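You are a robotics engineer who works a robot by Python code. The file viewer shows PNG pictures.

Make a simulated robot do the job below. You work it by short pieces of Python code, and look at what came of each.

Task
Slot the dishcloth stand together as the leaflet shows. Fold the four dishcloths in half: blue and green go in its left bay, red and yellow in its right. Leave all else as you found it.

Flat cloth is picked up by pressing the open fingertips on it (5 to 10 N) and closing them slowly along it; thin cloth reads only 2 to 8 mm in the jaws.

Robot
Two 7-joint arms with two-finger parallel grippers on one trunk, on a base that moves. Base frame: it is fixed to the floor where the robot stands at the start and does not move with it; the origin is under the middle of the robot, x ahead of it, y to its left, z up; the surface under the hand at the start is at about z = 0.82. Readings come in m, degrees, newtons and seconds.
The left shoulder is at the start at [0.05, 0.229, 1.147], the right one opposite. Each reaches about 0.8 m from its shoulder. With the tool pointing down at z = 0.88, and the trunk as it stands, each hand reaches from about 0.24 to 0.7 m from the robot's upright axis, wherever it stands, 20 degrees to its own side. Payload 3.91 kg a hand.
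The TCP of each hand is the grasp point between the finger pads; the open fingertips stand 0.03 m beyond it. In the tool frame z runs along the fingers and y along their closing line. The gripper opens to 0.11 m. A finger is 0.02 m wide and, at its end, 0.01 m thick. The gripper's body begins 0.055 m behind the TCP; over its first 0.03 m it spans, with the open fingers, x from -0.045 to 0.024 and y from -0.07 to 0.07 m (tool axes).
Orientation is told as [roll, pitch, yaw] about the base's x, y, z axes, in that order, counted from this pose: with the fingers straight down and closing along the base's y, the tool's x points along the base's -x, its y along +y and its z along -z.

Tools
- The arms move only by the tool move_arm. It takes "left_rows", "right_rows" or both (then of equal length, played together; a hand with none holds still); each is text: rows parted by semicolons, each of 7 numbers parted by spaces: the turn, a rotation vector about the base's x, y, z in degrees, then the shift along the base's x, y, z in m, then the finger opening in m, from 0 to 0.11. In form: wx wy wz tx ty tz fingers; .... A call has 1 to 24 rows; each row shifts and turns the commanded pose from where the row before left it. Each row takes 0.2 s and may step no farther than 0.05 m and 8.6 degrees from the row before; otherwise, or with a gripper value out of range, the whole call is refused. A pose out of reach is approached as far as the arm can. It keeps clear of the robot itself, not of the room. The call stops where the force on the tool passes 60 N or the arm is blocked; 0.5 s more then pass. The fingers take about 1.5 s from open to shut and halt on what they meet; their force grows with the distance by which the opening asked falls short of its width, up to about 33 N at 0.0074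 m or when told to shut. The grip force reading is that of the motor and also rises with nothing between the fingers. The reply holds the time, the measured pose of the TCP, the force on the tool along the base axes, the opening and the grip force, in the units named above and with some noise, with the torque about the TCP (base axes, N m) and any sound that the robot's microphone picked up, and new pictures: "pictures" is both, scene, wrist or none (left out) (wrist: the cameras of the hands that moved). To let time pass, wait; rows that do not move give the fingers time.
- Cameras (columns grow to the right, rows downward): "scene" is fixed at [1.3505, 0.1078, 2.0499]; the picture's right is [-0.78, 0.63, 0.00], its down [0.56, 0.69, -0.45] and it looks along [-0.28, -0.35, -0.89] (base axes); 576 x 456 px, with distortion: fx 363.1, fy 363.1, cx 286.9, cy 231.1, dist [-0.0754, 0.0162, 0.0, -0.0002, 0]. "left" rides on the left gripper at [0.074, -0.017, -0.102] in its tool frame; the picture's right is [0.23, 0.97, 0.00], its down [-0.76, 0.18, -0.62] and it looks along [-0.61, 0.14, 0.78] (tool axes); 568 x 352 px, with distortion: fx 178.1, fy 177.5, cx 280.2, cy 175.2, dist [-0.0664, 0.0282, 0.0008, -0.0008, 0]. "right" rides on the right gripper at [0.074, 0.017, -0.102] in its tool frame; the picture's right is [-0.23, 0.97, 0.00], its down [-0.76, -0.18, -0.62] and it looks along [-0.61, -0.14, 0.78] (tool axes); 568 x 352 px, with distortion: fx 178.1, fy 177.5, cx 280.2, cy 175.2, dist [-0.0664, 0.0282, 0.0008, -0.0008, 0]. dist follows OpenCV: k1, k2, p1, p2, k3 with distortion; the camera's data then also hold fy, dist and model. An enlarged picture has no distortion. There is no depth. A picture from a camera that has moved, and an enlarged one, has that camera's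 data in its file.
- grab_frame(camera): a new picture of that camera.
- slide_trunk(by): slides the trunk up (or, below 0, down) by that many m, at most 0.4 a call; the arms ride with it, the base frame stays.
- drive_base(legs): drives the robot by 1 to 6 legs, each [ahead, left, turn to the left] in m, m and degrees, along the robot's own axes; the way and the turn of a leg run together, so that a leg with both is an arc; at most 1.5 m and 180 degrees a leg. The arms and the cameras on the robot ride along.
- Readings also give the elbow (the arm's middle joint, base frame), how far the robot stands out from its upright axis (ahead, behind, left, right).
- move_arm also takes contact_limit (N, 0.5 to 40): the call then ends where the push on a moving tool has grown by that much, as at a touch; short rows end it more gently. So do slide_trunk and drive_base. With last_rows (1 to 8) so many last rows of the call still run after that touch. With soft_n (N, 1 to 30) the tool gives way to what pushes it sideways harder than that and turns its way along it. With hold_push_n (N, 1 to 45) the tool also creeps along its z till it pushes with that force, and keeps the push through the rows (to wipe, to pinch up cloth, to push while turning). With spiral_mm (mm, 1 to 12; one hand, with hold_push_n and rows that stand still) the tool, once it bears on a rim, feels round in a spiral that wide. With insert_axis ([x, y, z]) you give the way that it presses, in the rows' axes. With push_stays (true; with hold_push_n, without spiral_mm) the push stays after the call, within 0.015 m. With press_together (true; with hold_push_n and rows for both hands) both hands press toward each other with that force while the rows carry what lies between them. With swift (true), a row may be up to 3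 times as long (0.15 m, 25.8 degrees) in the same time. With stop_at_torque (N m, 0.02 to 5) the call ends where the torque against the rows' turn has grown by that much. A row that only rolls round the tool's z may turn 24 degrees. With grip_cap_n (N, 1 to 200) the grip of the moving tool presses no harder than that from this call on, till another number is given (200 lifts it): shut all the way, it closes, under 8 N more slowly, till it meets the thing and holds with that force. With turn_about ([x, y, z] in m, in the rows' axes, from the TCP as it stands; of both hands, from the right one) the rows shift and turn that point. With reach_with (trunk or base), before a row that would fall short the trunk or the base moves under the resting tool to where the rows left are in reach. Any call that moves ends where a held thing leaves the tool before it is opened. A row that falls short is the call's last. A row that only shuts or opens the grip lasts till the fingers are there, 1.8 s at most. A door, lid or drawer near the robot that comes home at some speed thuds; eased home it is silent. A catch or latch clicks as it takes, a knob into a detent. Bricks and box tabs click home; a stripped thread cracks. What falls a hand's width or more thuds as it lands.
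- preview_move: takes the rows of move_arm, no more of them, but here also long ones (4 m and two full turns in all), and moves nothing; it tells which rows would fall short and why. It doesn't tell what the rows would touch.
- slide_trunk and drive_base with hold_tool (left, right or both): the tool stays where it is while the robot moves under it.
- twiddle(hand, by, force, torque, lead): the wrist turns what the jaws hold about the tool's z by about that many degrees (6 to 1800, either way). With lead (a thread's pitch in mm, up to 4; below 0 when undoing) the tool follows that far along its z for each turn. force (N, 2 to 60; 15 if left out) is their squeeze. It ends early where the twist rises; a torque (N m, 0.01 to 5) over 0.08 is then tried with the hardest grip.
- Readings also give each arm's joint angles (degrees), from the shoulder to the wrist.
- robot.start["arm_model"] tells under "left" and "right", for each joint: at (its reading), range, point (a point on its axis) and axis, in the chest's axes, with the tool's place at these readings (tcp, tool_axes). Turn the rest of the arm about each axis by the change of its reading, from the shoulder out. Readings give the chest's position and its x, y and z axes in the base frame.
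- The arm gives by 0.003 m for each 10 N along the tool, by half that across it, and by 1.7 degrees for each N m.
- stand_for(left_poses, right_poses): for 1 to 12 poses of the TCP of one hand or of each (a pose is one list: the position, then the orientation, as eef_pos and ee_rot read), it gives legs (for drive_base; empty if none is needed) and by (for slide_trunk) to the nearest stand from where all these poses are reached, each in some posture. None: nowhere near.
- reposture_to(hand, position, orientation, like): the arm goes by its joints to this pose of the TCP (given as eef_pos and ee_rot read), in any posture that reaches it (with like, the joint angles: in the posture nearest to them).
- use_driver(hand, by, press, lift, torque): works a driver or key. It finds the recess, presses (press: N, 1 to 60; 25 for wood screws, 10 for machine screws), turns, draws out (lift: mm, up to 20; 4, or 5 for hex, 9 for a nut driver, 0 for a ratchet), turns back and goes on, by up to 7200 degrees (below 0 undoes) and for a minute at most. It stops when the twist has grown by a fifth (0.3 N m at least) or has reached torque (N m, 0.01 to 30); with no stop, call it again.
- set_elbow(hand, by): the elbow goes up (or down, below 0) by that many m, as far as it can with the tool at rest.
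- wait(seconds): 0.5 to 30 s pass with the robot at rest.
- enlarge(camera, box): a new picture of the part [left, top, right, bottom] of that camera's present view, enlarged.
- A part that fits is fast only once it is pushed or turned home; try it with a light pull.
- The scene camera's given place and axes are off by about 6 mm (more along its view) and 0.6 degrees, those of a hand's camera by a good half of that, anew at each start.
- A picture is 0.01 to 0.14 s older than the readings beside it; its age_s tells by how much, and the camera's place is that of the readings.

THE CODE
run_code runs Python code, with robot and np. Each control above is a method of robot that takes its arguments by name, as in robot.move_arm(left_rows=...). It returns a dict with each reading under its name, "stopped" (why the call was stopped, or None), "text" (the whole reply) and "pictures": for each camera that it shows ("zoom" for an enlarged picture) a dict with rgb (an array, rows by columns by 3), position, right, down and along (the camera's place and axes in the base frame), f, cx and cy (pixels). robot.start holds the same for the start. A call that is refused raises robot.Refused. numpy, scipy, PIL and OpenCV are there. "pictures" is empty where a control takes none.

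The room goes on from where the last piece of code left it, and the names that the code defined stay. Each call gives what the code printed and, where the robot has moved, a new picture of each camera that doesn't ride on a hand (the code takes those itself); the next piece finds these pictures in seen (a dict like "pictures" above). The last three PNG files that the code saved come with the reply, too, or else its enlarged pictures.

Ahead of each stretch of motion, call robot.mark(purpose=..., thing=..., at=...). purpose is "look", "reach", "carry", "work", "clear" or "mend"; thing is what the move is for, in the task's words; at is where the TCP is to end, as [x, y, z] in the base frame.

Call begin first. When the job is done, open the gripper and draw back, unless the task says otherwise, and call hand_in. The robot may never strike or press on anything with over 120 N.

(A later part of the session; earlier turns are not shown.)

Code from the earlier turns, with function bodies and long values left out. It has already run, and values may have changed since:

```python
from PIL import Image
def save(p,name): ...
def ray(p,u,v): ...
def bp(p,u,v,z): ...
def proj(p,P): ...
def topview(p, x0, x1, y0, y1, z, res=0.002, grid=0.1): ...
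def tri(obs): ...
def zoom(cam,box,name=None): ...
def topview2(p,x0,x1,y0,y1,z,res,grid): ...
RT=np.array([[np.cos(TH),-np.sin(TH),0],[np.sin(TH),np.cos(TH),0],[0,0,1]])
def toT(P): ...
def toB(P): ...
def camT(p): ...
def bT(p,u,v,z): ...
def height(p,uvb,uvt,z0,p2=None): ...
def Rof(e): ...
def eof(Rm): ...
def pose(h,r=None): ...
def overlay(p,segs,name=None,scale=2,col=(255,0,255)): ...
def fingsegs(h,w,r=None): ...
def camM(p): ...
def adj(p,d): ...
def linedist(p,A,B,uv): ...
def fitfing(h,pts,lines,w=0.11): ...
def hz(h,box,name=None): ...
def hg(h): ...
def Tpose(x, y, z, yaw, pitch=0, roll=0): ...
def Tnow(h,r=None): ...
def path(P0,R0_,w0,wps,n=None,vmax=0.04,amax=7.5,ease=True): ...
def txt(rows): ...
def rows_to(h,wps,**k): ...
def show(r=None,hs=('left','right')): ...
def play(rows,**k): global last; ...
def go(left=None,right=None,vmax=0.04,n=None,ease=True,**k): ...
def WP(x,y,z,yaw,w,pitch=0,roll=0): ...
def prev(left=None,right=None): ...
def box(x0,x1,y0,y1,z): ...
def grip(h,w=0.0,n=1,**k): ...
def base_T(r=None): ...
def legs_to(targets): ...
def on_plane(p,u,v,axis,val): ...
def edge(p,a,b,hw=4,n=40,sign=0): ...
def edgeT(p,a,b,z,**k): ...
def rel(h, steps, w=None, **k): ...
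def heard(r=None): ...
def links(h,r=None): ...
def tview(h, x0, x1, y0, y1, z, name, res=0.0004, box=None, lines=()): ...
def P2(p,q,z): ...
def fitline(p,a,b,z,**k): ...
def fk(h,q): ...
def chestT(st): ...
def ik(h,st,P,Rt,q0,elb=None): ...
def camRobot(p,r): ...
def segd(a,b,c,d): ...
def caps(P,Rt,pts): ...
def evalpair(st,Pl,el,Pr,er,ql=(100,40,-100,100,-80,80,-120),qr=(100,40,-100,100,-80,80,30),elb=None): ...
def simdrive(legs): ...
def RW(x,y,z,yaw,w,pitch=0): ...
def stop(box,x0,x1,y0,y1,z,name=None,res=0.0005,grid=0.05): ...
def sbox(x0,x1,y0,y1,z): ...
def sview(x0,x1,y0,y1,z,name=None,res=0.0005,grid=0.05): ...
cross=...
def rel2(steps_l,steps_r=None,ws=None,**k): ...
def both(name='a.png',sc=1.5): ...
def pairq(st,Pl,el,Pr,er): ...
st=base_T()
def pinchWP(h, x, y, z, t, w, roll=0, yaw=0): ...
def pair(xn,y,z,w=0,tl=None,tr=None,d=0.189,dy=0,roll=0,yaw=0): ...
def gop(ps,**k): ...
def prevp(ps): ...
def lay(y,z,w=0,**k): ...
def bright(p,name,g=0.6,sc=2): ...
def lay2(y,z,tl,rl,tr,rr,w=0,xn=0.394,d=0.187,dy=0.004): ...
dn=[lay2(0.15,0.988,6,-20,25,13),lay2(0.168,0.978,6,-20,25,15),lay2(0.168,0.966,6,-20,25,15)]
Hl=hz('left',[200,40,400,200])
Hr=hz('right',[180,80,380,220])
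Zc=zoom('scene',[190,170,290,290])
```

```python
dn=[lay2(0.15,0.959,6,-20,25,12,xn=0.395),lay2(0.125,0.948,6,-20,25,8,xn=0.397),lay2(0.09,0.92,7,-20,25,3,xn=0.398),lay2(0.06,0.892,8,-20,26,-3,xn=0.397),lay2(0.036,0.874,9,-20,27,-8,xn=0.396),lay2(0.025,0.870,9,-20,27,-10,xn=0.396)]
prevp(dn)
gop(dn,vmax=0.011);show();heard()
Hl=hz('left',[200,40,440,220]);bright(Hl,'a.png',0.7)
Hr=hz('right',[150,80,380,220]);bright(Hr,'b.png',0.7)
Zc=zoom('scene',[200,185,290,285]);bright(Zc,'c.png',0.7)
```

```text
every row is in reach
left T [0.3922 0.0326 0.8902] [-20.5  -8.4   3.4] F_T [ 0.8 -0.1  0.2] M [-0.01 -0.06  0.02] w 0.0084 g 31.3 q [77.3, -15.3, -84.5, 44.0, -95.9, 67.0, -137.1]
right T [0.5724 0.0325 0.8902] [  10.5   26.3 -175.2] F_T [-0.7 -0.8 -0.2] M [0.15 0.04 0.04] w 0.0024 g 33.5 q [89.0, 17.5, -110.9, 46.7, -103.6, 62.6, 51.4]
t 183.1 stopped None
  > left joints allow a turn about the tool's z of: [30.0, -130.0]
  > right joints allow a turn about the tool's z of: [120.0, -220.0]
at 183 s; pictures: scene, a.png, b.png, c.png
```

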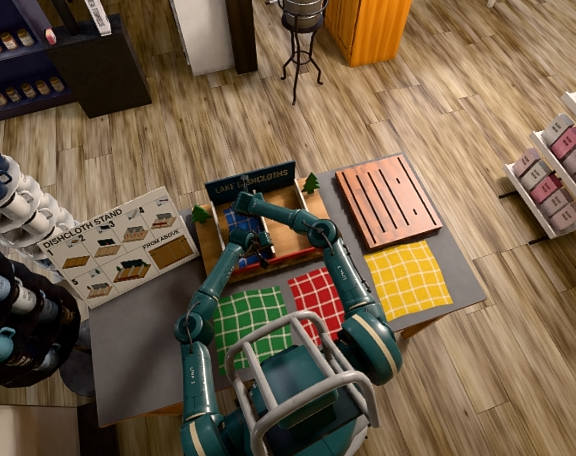

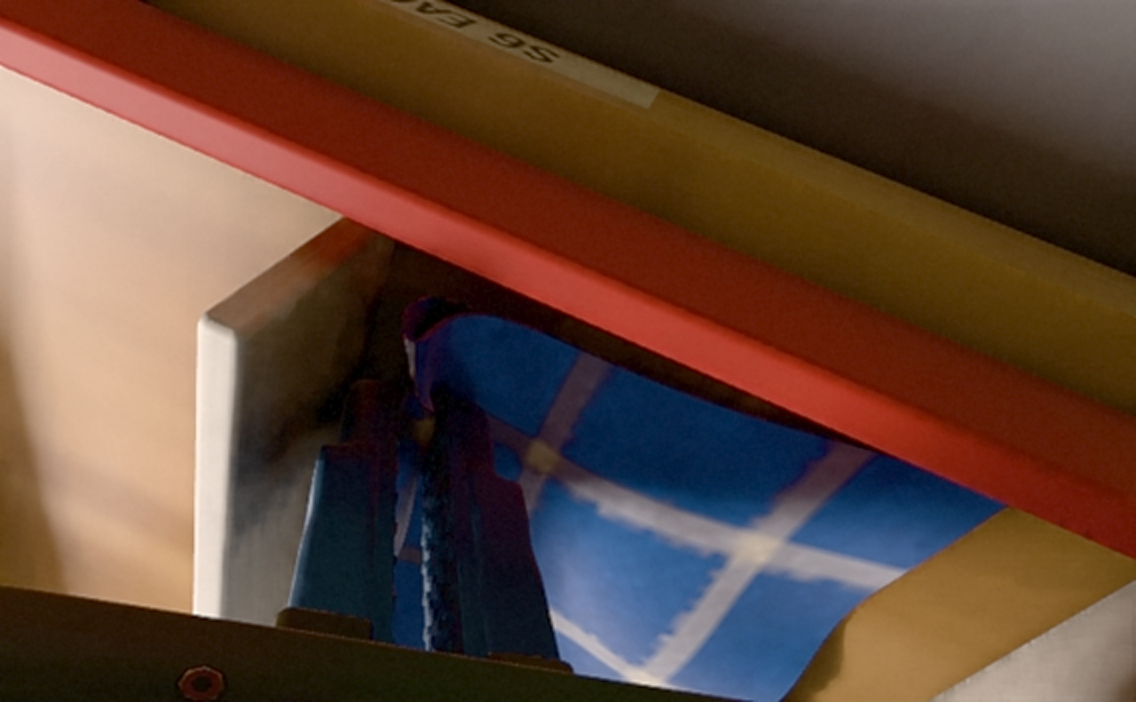

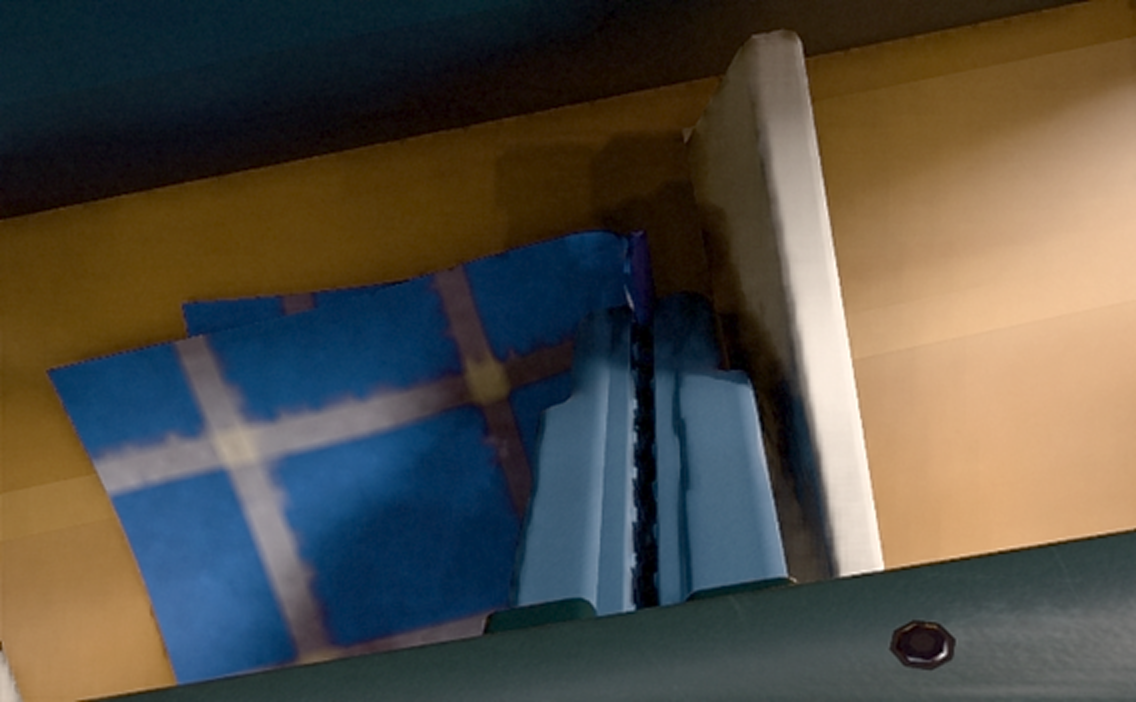

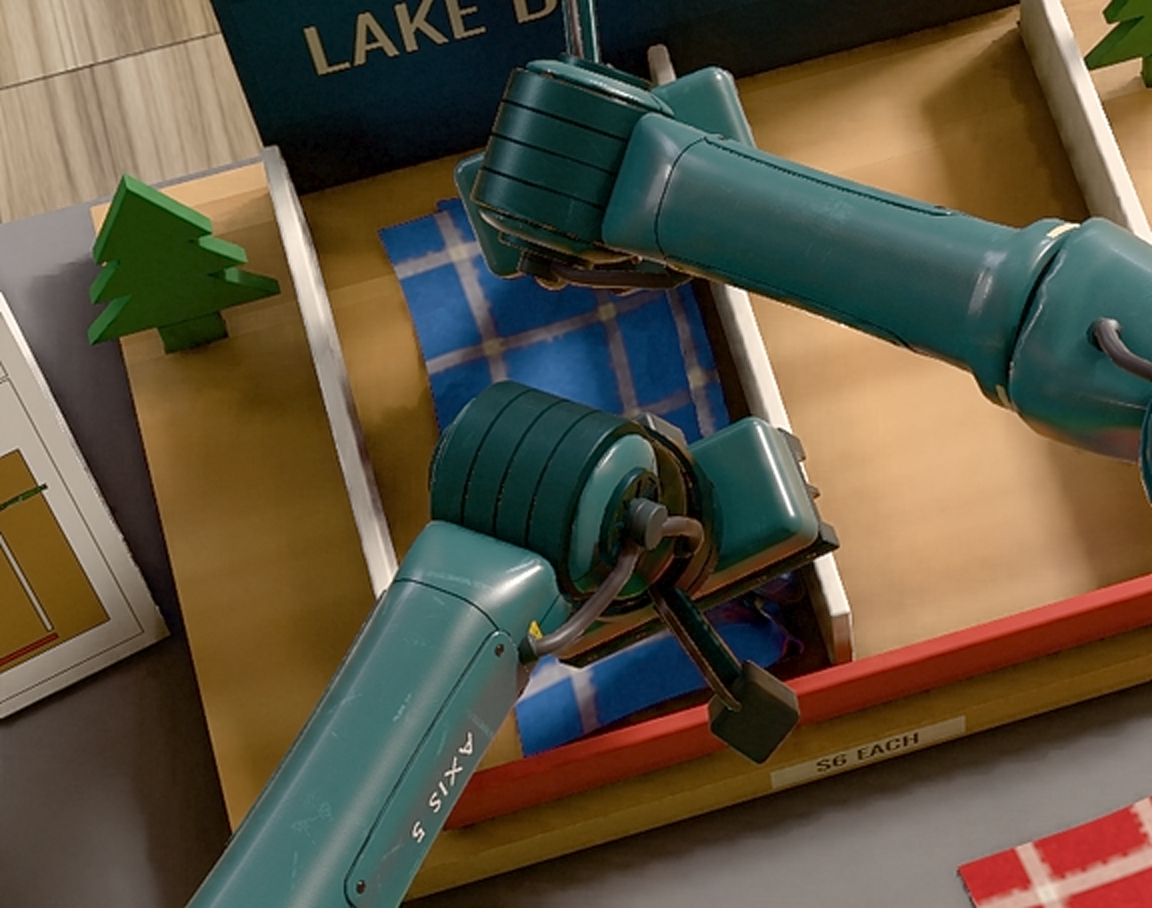

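```python
robot.mark(purpose='clear',thing='blue dishcloth',at=list(toB([0.30,0.10,0.99])))
rel2([(0,0.003,0),(0,0.003,0.001),(0,0.001,0.004)],ws=[0.014,0.02,0.02]);show()
gop([lay2(0.038,0.905,9,-18,27,-8,w=0.022,xn=0.392),lay2(0.06,0.96,10,-10,24,-3,w=0.035,xn=0.35)],vmax=0.03)
show();heard()
Hl=hz('left',[100,0,470,220]);bright(Hl,'a.png',0.7)
Hr=hz('right',[100,0,470,220]);bright(Hr,'b.png',0.7)
Zc=zoom('scene',[200,185,290,285]);bright(Zc,'c.png',0.7)
```

```text
left T [0.3916 0.0394 0.8955] [-20.5  -8.7   3.3] F_T [ 0.1 -0.4 -0.2] M [0.04 0.01 0.  ] w 0.0204 g 0.1 q [77.9, -13.4, -84.5, 46.8, -96.0, 67.3, -136.2]
right T [0.5732 0.0395 0.8947] [  10.5   26.3 -175.2] F_T [ 0.6 -0.9 -0.5] M [0.09 0.05 0.02] w 0.0204 g 0.0 q [89.1, 16.3, -110.5, 45.3, -103.2, 63.2, 50.9]
t 184.1 stopped None
left T [0.3468 0.0642 0.9813] [-9.9 -9.8  1.8] F_T [-0.1 -0.2  0. ] M [ 0.02 -0.02  0.01] w 0.036 g 0.0 q [87.7, -6.7, -83.2, 67.0, -98.1, 82.1, -121.7]
right T [0.5274 0.0652 0.9805] [   3.5   24.2 -178.5] F_T [ 0.3 -0.4 -0.4] M [0.05 0.03 0.  ] w 0.0357 g 0.1 q [99.1, 23.3, -106.4, 63.8, -99.3, 71.5, 58.7]
t 185.8 stopped None
  > left joints allow a turn about the tool's z of: [50.0, -300.0]
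  > right joints allow a turn about the tool's z of: [110.0, -230.0]
at 186 s; pictures: scene, a.png, b.png, c.png
```

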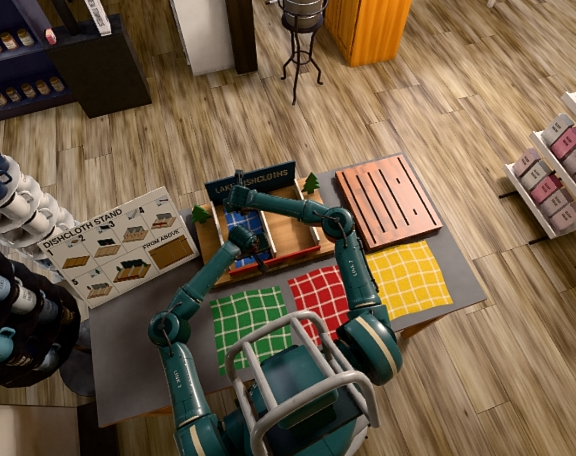

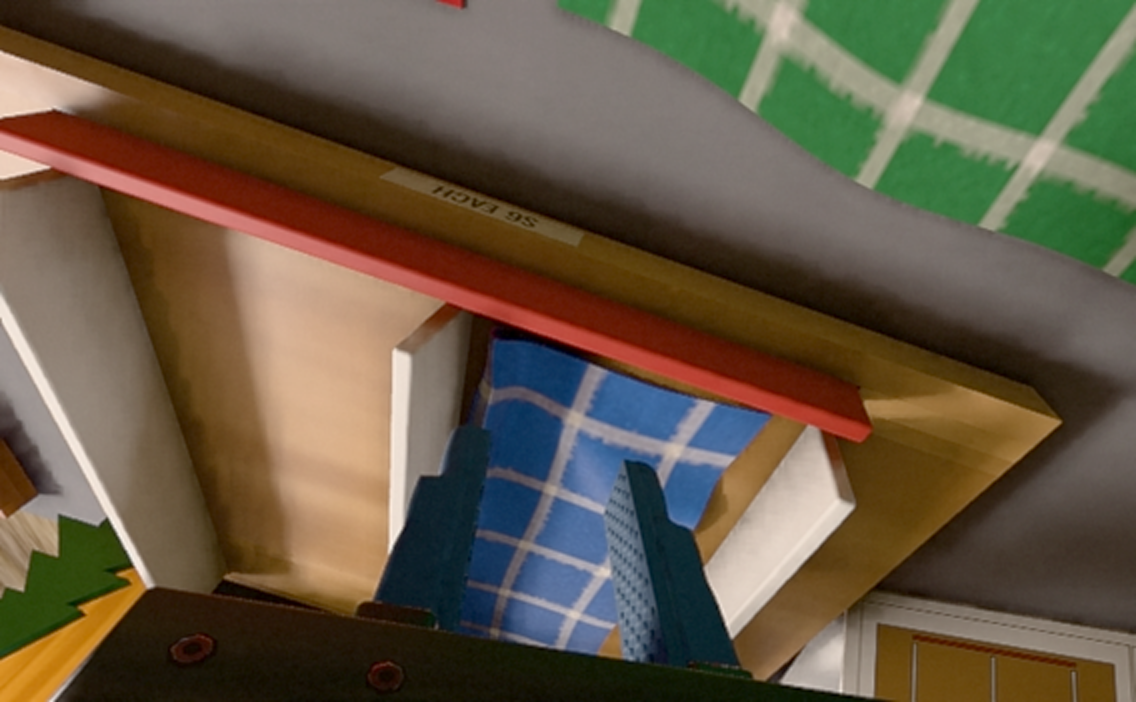

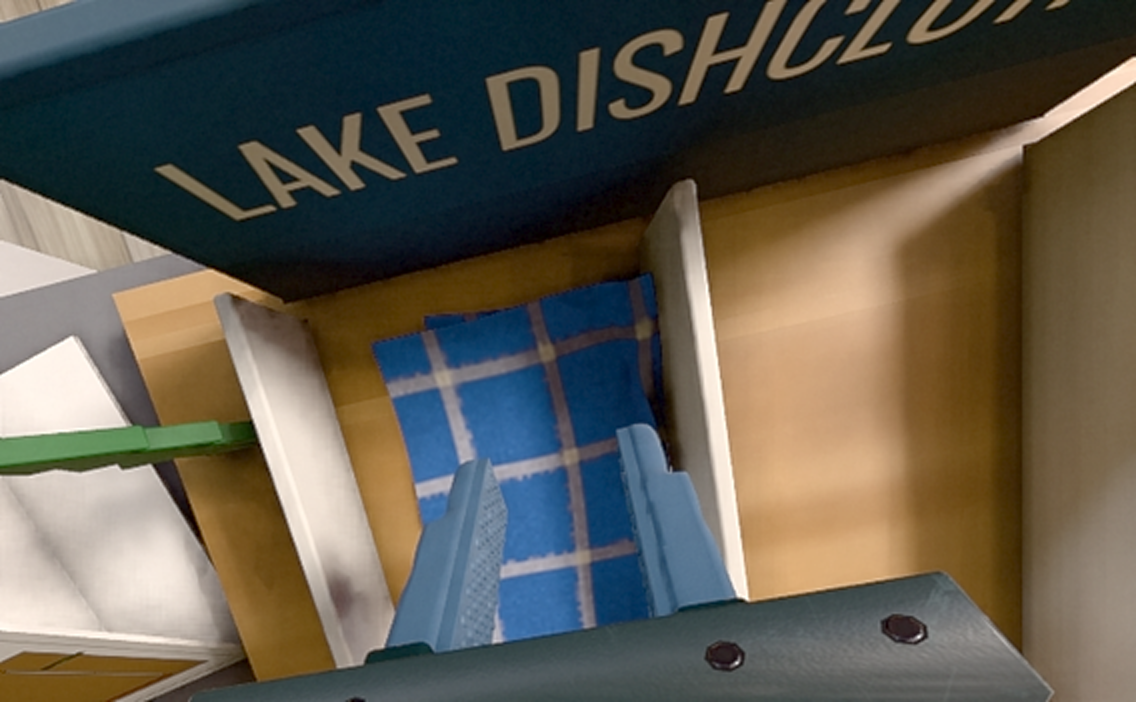

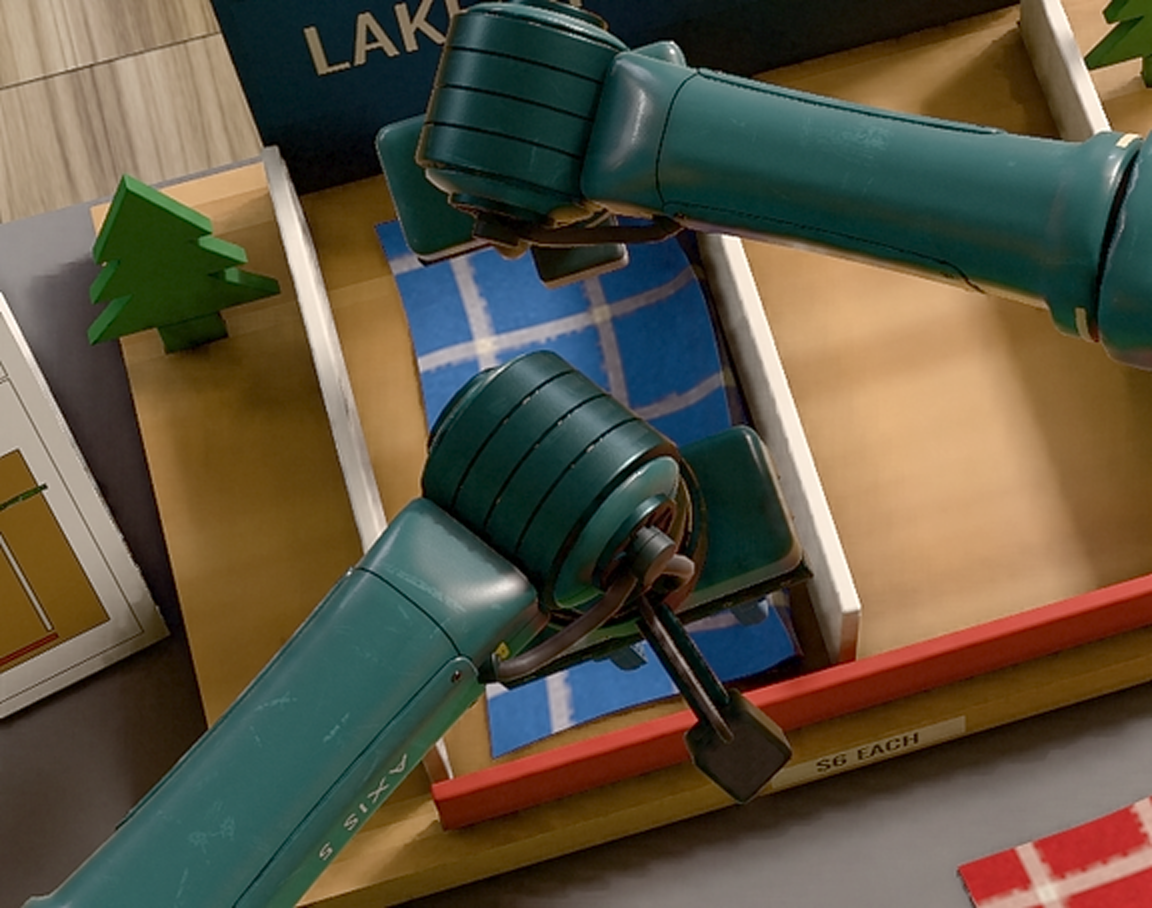

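```python
def pick2(pn,pf,z,w,tl=6,tr=20):
    yaw=np.degrees(np.arctan2(pf[1]-pn[1],pf[0]-pn[0]))
    return pinchWP('left',pn[0],pn[1],z,tl,w,0,yaw),pinchWP('right',pf[0],pf[1],z,tr,w,0,yaw)
pn,pf=(0.067,0.1495+0.002+0.007),(0.257,0.133+0.004+0.007)
for tl,tr in[(6,20),(0,15)]:
    ps=[pick2((0.15,0.14),(0.335,0.13),0.95,0.045,tl,tr),pick2(pn,pf,0.88,0.045,tl,tr),pick2(pn,pf,0.833,0.045,tl,tr),pick2((0.10,0.15),(0.29,0.14),0.95,0.045,tl,tr),pick2((0.2,0.14),(0.39,0.13),1.02,0.045,tl,tr)]
    prevp(ps)
    for p in ps[1:3]: evalpair(st,toT(p[0][0]),eof(RT.T@p[0][1]),toT(p[1][0]),eof(RT.T@p[1][1]))
```

```text
every row is in reach
L [  95.   14. -107.  136. -104.   77.  -77.] 0.0 elb [0.11 0.44 1.17] | R [  95.   18. -108.  113. -110.   82.  119.] 0.0 elb [ 0.27 -0.13  1.17] | gap 0.036 chest -0.001
L [  94.   10. -117.  133. -112.   69.  -73.] 0.0 elb [0.11 0.43 1.16] | R [  94.   15. -116.  110. -114.   75.  122.] 0.0 elb [ 0.27 -0.11  1.16] | gap 0.036 chest 0.011
every row is in reach
L [  95.   14. -106.  132.  -97.   76.  -83.] 0.0 elb [0.11 0.45 1.17] | R [  95.   20. -107.  111. -105.   80.  114.] 0.0 elb [ 0.27 -0.13  1.17] | gap 0.035 chest 0.002
L [  94.   11. -116.  129. -103.   68.  -81.] 0.0 elb [0.11 0.43 1.16] | R [  94.   17. -115.  108. -109.   72.  117.] 0.0 elb [ 0.27 -0.12  1.16] | gap 0.035 chest 0.030
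at 186 s; pictures: scene
```

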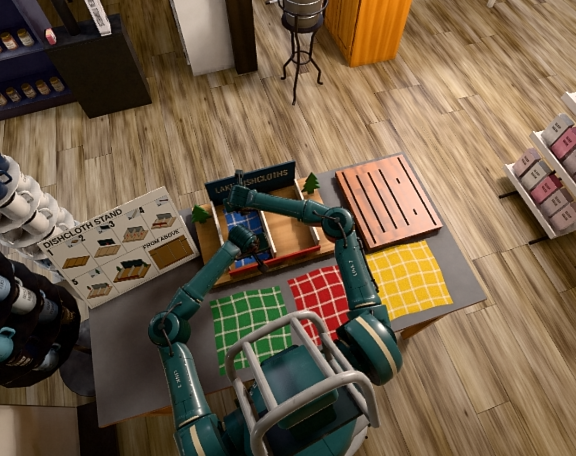

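```python
robot.mark(purpose='reach',thing='green dishcloth',at=list(toB([0.066,0.158,0.853])))
ps=[pick2((0.16,0.135),(0.345,0.125),0.95,0.045,5,20),pick2((0.075,0.157),(0.265,0.143),0.90,0.045,3,18),pick2(pn,pf,0.86,0.045,3,18)]
gop(ps);show();heard()
Hl=hz('left',[150,40,430,220]);Hr=hz('right',[140,40,420,220])
Image.fromarray(np.vstack([overlay(Hl,cross(*pn)),overlay(Hr,cross(*pf))])).save('a.png')
im=sview(0.33,0.66,-0.02,0.19,0.853,None,0.0004);Image.fromarray((255*(im/255.)**0.7).astype(np.uint8)).save('b.png')
```

```text
left T [0.0654 0.1582 0.8808] [-0.1 -3.3 -4.4] F_T [0.1 0.  0. ] M [0.01 0.01 0.01] w 0.045 g 0.0 q [78.4, 17.3, -99.8, 132.4, -110.4, 88.1, -83.8]
right T [0.2503 0.1449 0.8805] [  0.1  18.1 175.7] F_T [ 0.3 -0.5 -0.2] M [0.07 0.04 0.02] w 0.0432 g 0.1 q [93.9, 17.3, -111.2, 110.1, -110.4, 77.9, 117.8]
t 188.3 stopped None
  > left joints allow a turn about the tool's z of: [90.0, -270.0]
  > right joints allow a turn about the tool's z of: [80.0, -290.0]
at 188 s; pictures: scene, a.png, b.png
```

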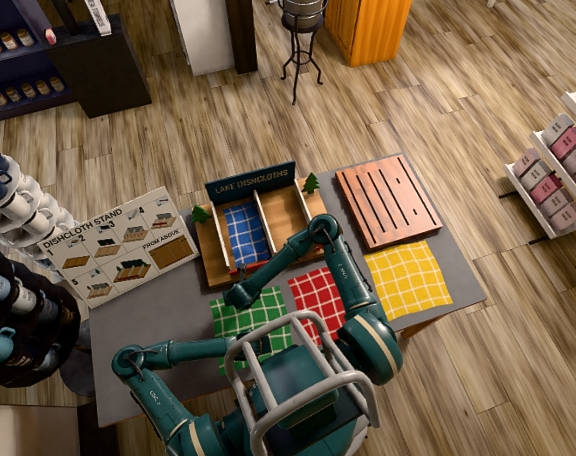

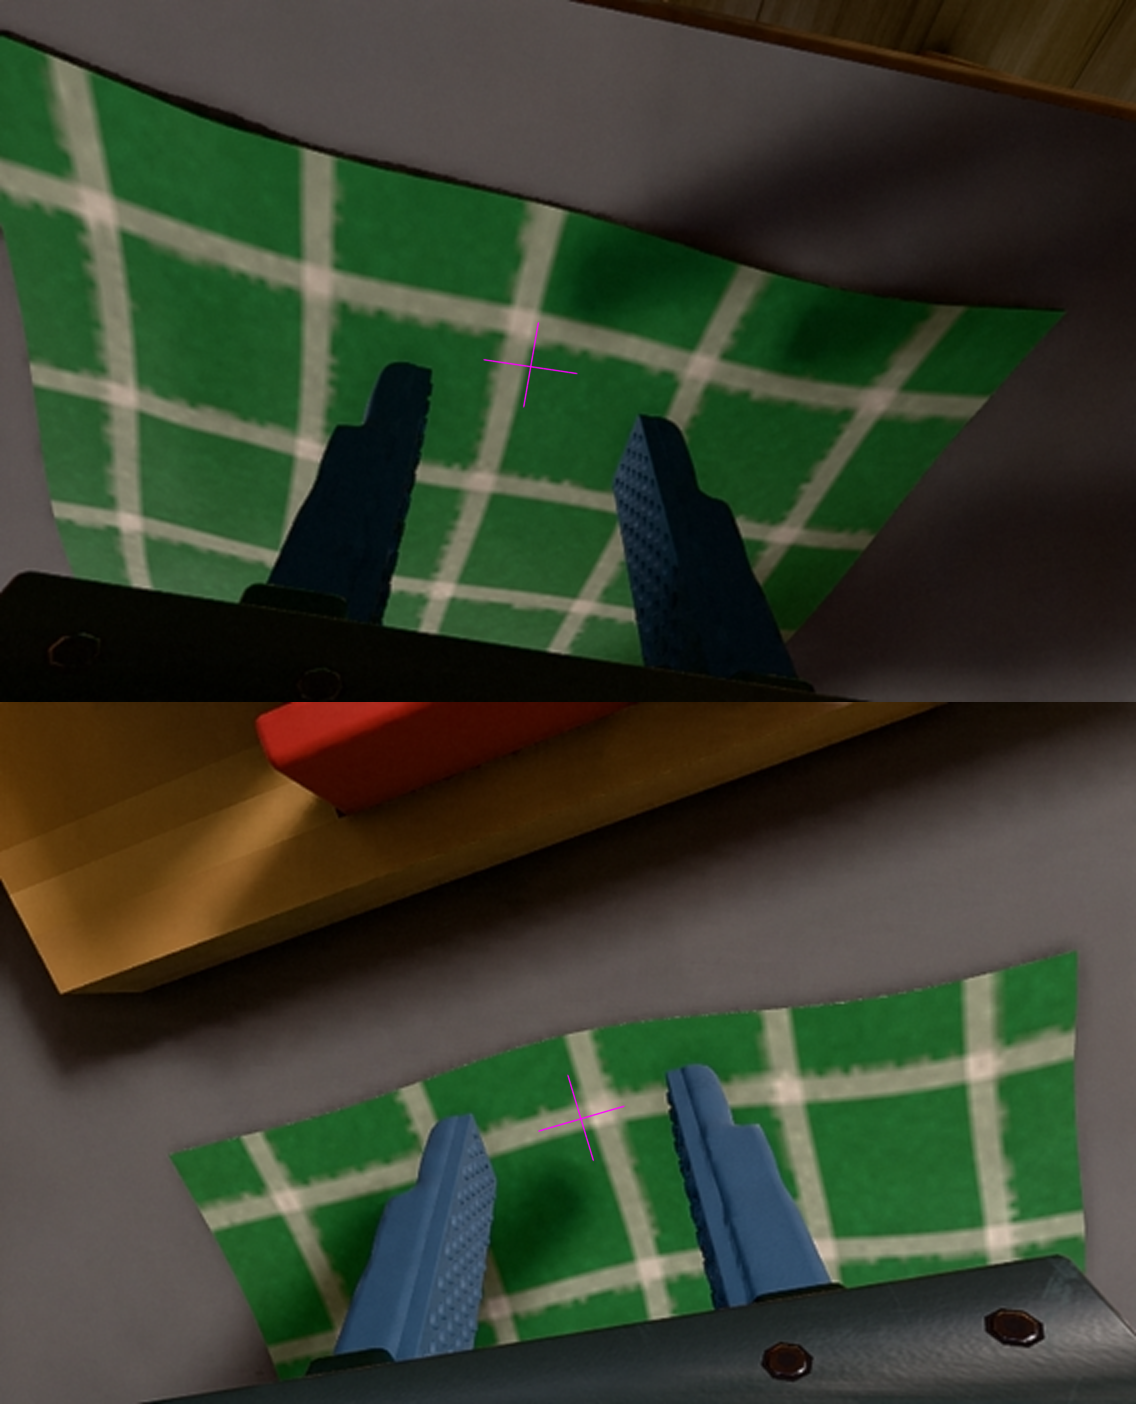

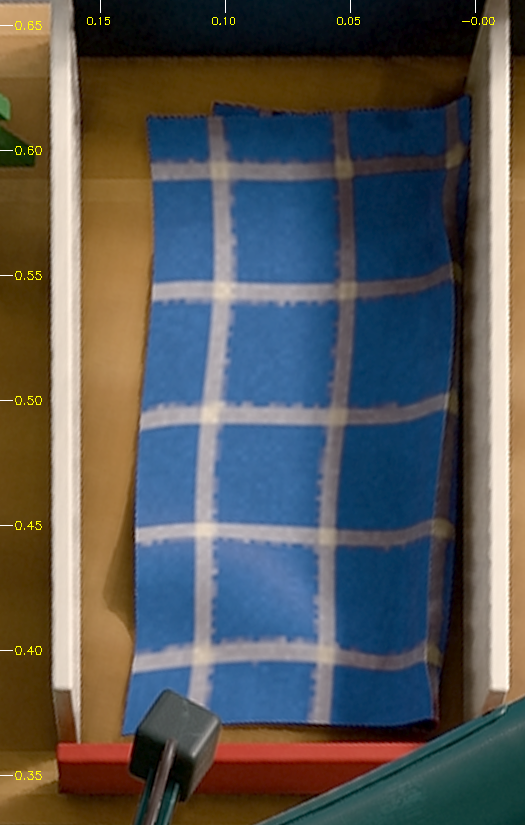

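```python
import os,glob
fs=sorted(glob.glob('*_*.png'));print(fs[-16:])
im=Image.open(fs[-8]);print(im.info)
bright(zoom('scene',[222,232,272,277]),'a.png',0.6)
```

```text
[]
Traceback (most recent call last):
  File "code84", line 4, in <module>
    im=Image.open(fs[-8]);print(im.info)
                  ~~^^^^
IndexError: list index out of range
at 188 s; pictures: none, as the robot has not moved
```

```python
print(os.getcwd(),sorted(os.listdir('.'))[-12:])
Zb1=zoom('scene',[222,232,272,277]);bright(Zb1,'a.png',0.6)
Zb2=zoom('scene',[212,195,272,245]);bright(Zb2,'b.png',0.6)
```

```text
/workdir/runs/start0 ['.link', '.mark', '.new', '.shown', 'a.png', 'b.png', 'c.png', 'now.json', 'pics', 'printed.txt']
at 188 s; pictures: a.png, b.png
```

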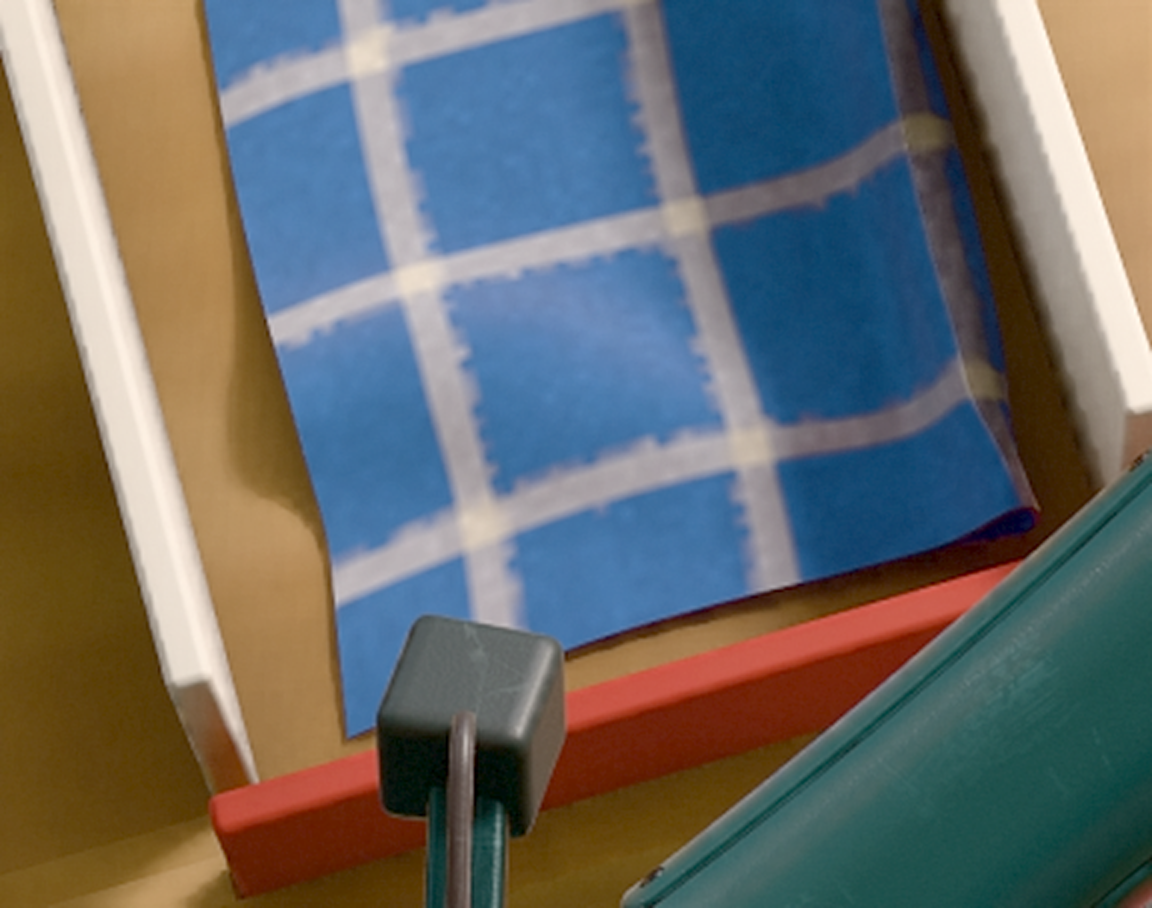

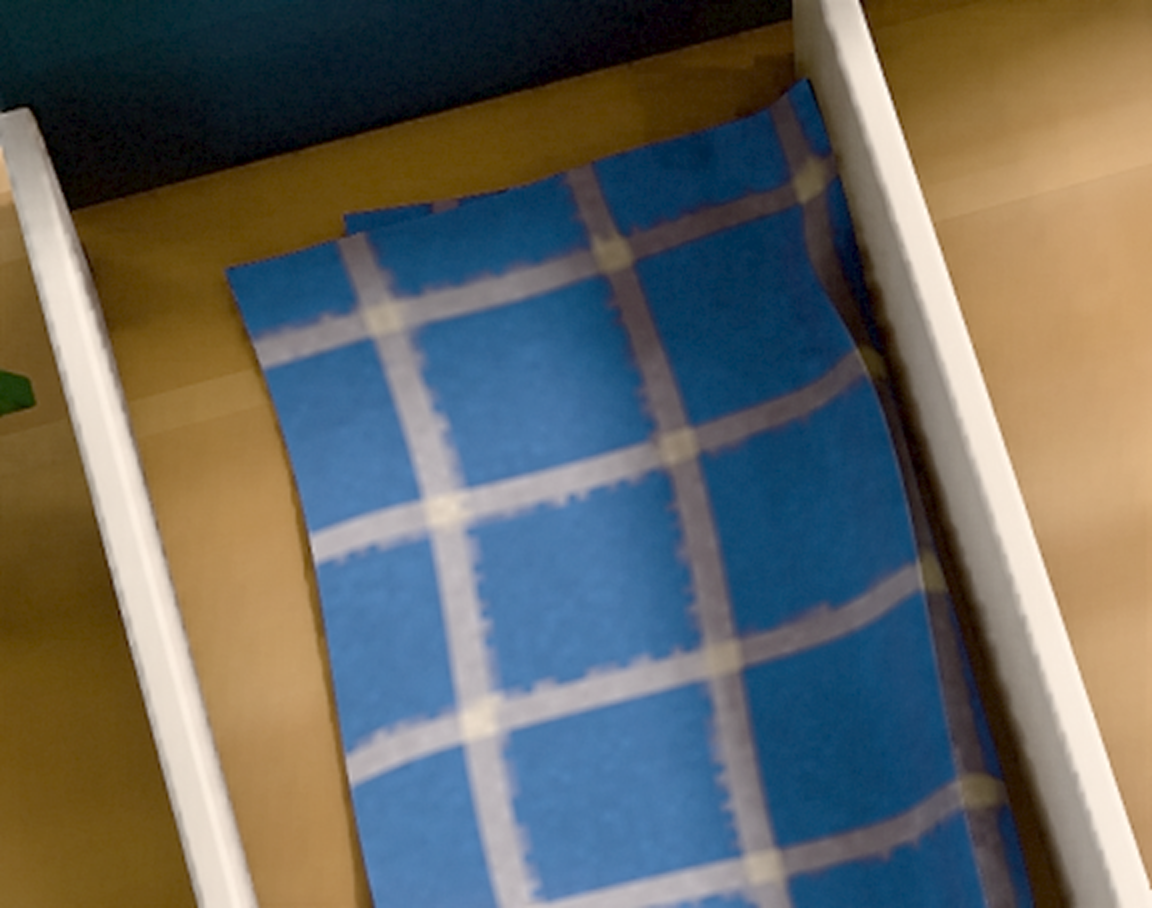

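```python
pn,pf=(0.063,0.1617),(0.258,0.1465)
def touch(pn,pf,tl=3,tr=18):
    a=pick2(pn,pf,0.8335,0.045,tl,tr)[0];b=pick2(pn,pf,0.837,0.045,tl,tr)[1]
    go(left=[a],right=[b],vmax=0.012)
    show()
def pinch():
    ws=[0.045,0.045,0.045,0.04,0.035,0.03,0.025,0.02,0.015,0.01,0.005,0.0,0.0]
    rel2([(0,0,0)]*len(ws),ws=ws,hold_push_n=7);show();heard()
    a=hz('left',[215,70,355,190]);b=hz('right',[210,80,350,200])
    Image.fromarray(np.vstack([(255*(p['rgb']/255.)**0.7).astype(np.uint8) for p in(a,b)])).resize((852,1053),Image.LANCZOS).save('a.png')
touch(pn,pf)
robot.mark(purpose='work',thing='green dishcloth',at=list(toB([0.063,0.16,0.853])))
pinch()
```

```text
left T [0.0623 0.1618 0.8566] [-0.1 -2.8 -4.4] F_T [ 0.1 -0.1 -0.2] M [0.01 0.   0.02] w 0.045 g 0.1 q [76.0, 18.1, -103.2, 131.4, -114.5, 86.2, -84.5]
right T [0.2514 0.1462 0.8577] [  0.1  18.1 175.2] F_T [ 0.2 -0.5 -0.4] M [0.06 0.02 0.01] w 0.0432 g 0.1 q [91.3, 16.4, -112.7, 108.2, -113.1, 76.5, 118.6]
t 189.4 stopped None
left T [0.0628 0.1612 0.8526] [-0.  -2.8 -4.4] F_T [ 1.  -1.8  4.9] M [-0.08 -0.06  0.03] w 0.0087 g 30.6 q [75.7, 18.0, -103.7, 130.9, -115.1, 85.8, -84.7]
right T [0.2537 0.1474 0.8539] [ -0.3  17.9 175.2] F_T [-1.1  0.5  7.8] M [0.1  0.06 0.  ] w 0.0084 g 14.5 q [90.5, 16.6, -112.6, 107.4, -113.6, 75.9, 117.9]
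t 197.7 stopped None
  > left joints allow a turn about the tool's z of: [100.0, -270.0]
  > right joints allow a turn about the tool's z of: [90.0, -300.0]
at 198 s; pictures: scene, a.png
```

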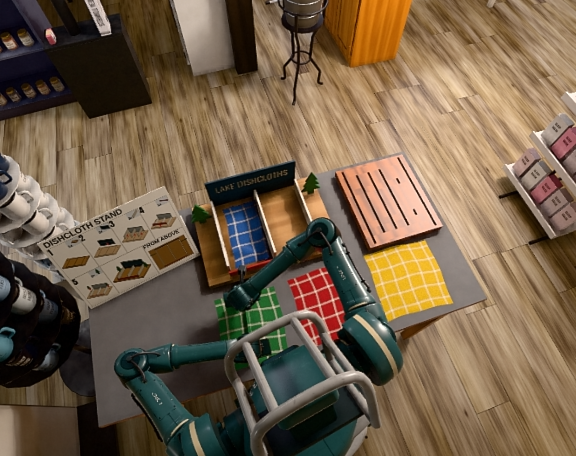

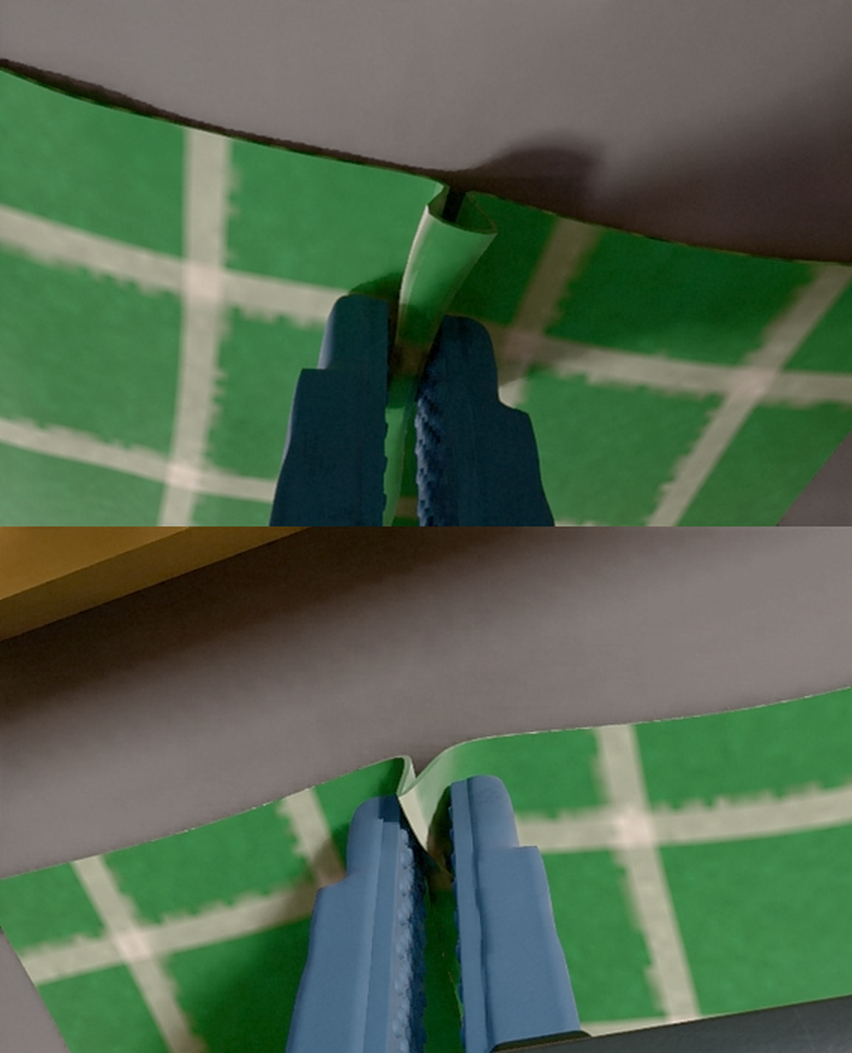

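```python
rel2([(0,0,0.003),(0,0,0.002),(0.002,0,0.008),(0.004,0,0.016),(0.006,0,0.02),(0.006,0,0.02),(0.004,0,0.012)]);show();heard()
L1,R9=both()
```

```text
left T [0.0845 0.1619 0.9318] [-0.3 -2.6 -4.5] F_T [0.3 0.  0.1] M [-0.02 -0.04  0.  ] w 0.0087 g 29.5 q [84.0, 18.4, -92.0, 131.2, -99.4, 90.7, -87.6]
right T [0.2761 0.1464 0.9315] [ -0.   17.9 175.4] F_T [-0.3 -0.6 -0.7] M [0.07 0.01 0.  ] w 0.0078 g 12.4 q [97.9, 19.8, -105.8, 107.8, -104.0, 81.1, 110.6]
t 199.4 stopped None
  > left joints allow a turn about the tool's z of: [80.0, -260.0]
  > right joints allow a turn about the tool's z of: [60.0, -280.0]
at 200 s; pictures: scene, a.png
```

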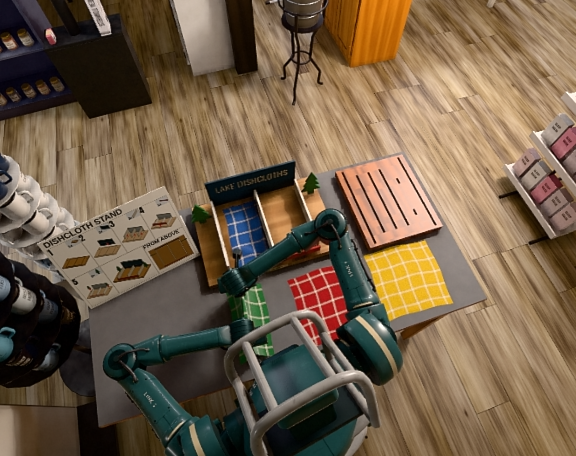

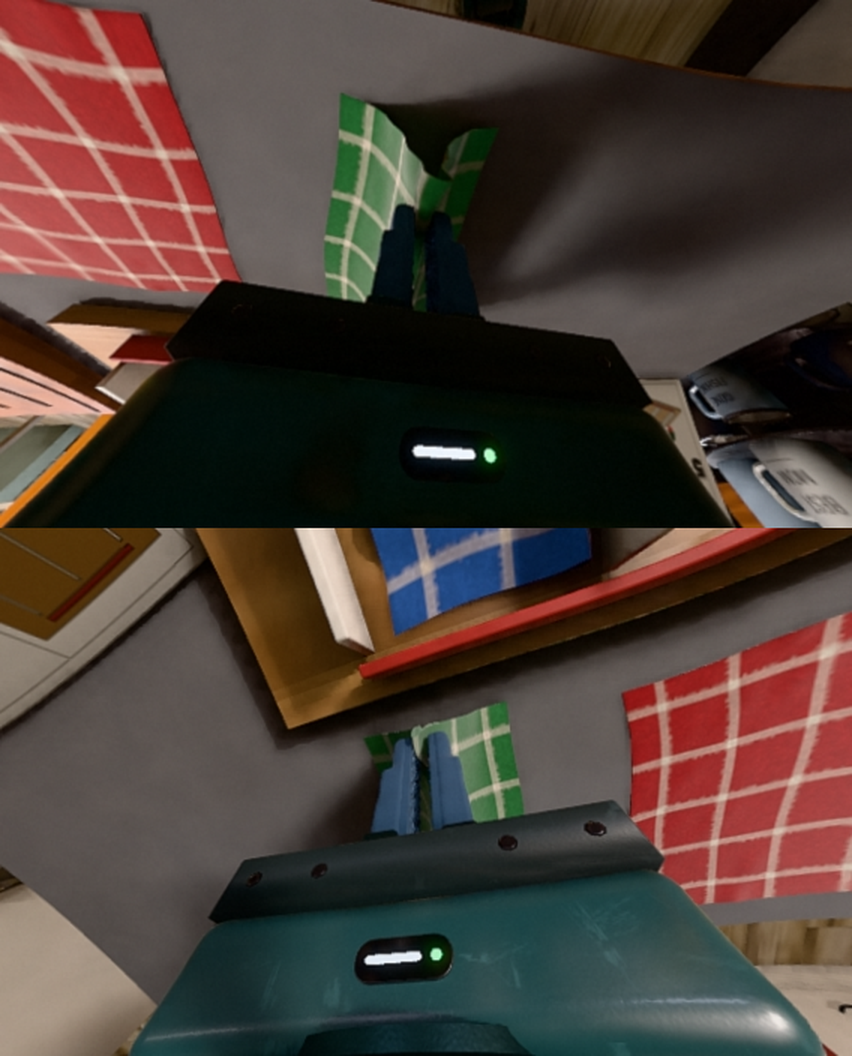

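```python
Hb=hz('right',[215,0,415,110]);bright(Hb,'a.png',0.6)
```

```text
at 200 s; pictures: a.png
```

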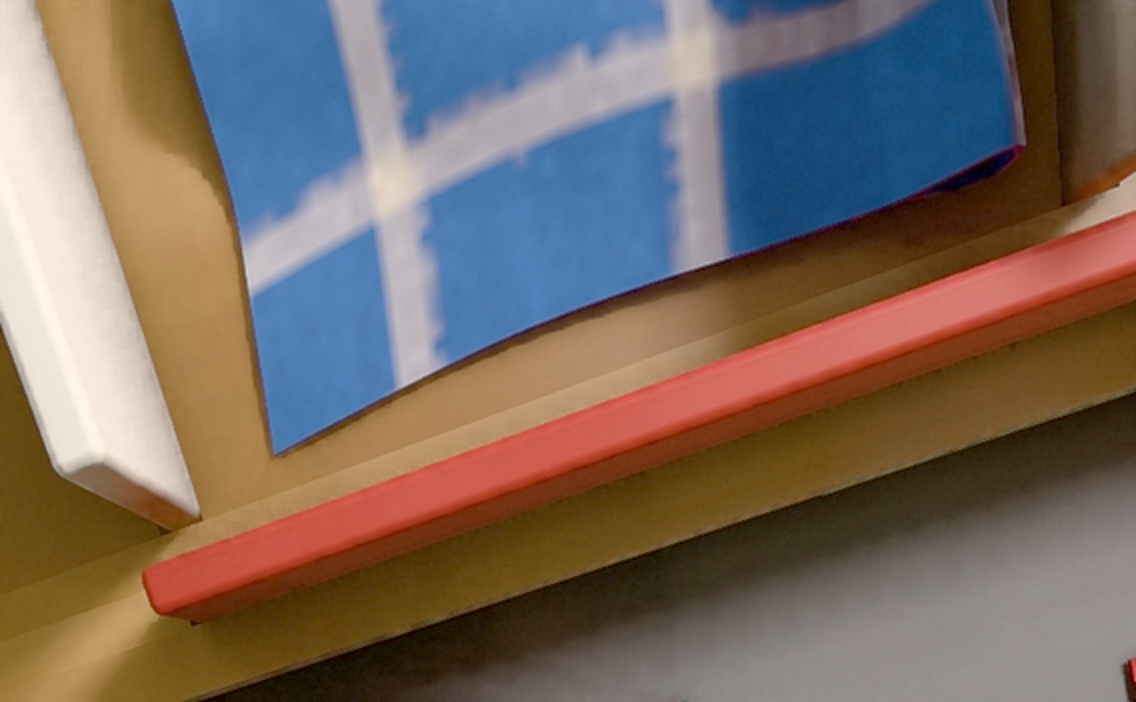

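```python
robot.mark(purpose='carry',thing='green dishcloth',at=list(toB([0.39,0.125,1.03])))
def lay3(y,z,tl,rl,tr,rr,w=0,xn=0.394,d=0.193,dy=0.004): return lay2(y,z,tl,rl,tr,rr,w,xn,d,dy)
ps=[pick2((0.11,0.158),(0.304,0.144),0.985,0,3,18),lay3(0.14,1.035,4,-6,20,4,xn=0.19,d=0.195,dy=-0.006),lay3(0.125,1.035,5,-16,23,8,xn=0.35),lay3(0.122,1.012,5,-20,24,10)]
prevp(ps)
gop(ps,vmax=0.028);show();heard()
robot.wait(seconds=0.5) if False else None
Hl=hz('left',[200,40,400,200]);bright(Hl,'a.png',0.7)
Hr=hz('right',[180,80,380,220]);bright(Hr,'b.png',0.7)
Zc=zoom('scene',[190,170,290,290]);bright(Zc,'c.png',0.7)
```

```text
every row is in reach
left T [0.3919 0.1299 1.0321] [-19.8  -4.9   1.4] F_T [-0.2 -0.1 -0.1] M [ 0.01 -0.03  0.03] w 0.0087 g 30.1 q [89.6, -2.0, -75.1, 53.5, -87.3, 85.3, -140.2]
right T [0.5776 0.123  1.0316] [-10.7  23.5 175.6] F_T [-0.1 -0.4 -0.5] M [ 0.07 -0.02  0.  ] w 0.0078 g 12.4 q [96.3, 9.8, -93.8, 33.4, -92.7, 69.3, 42.9]
t 202.8 stopped None
  > left joints allow a turn about the tool's z of: [30.0, -310.0]
  > right joints allow a turn about the tool's z of: [130.0, -210.0]
at 203 s; pictures: scene, a.png, b.png, c.png
```

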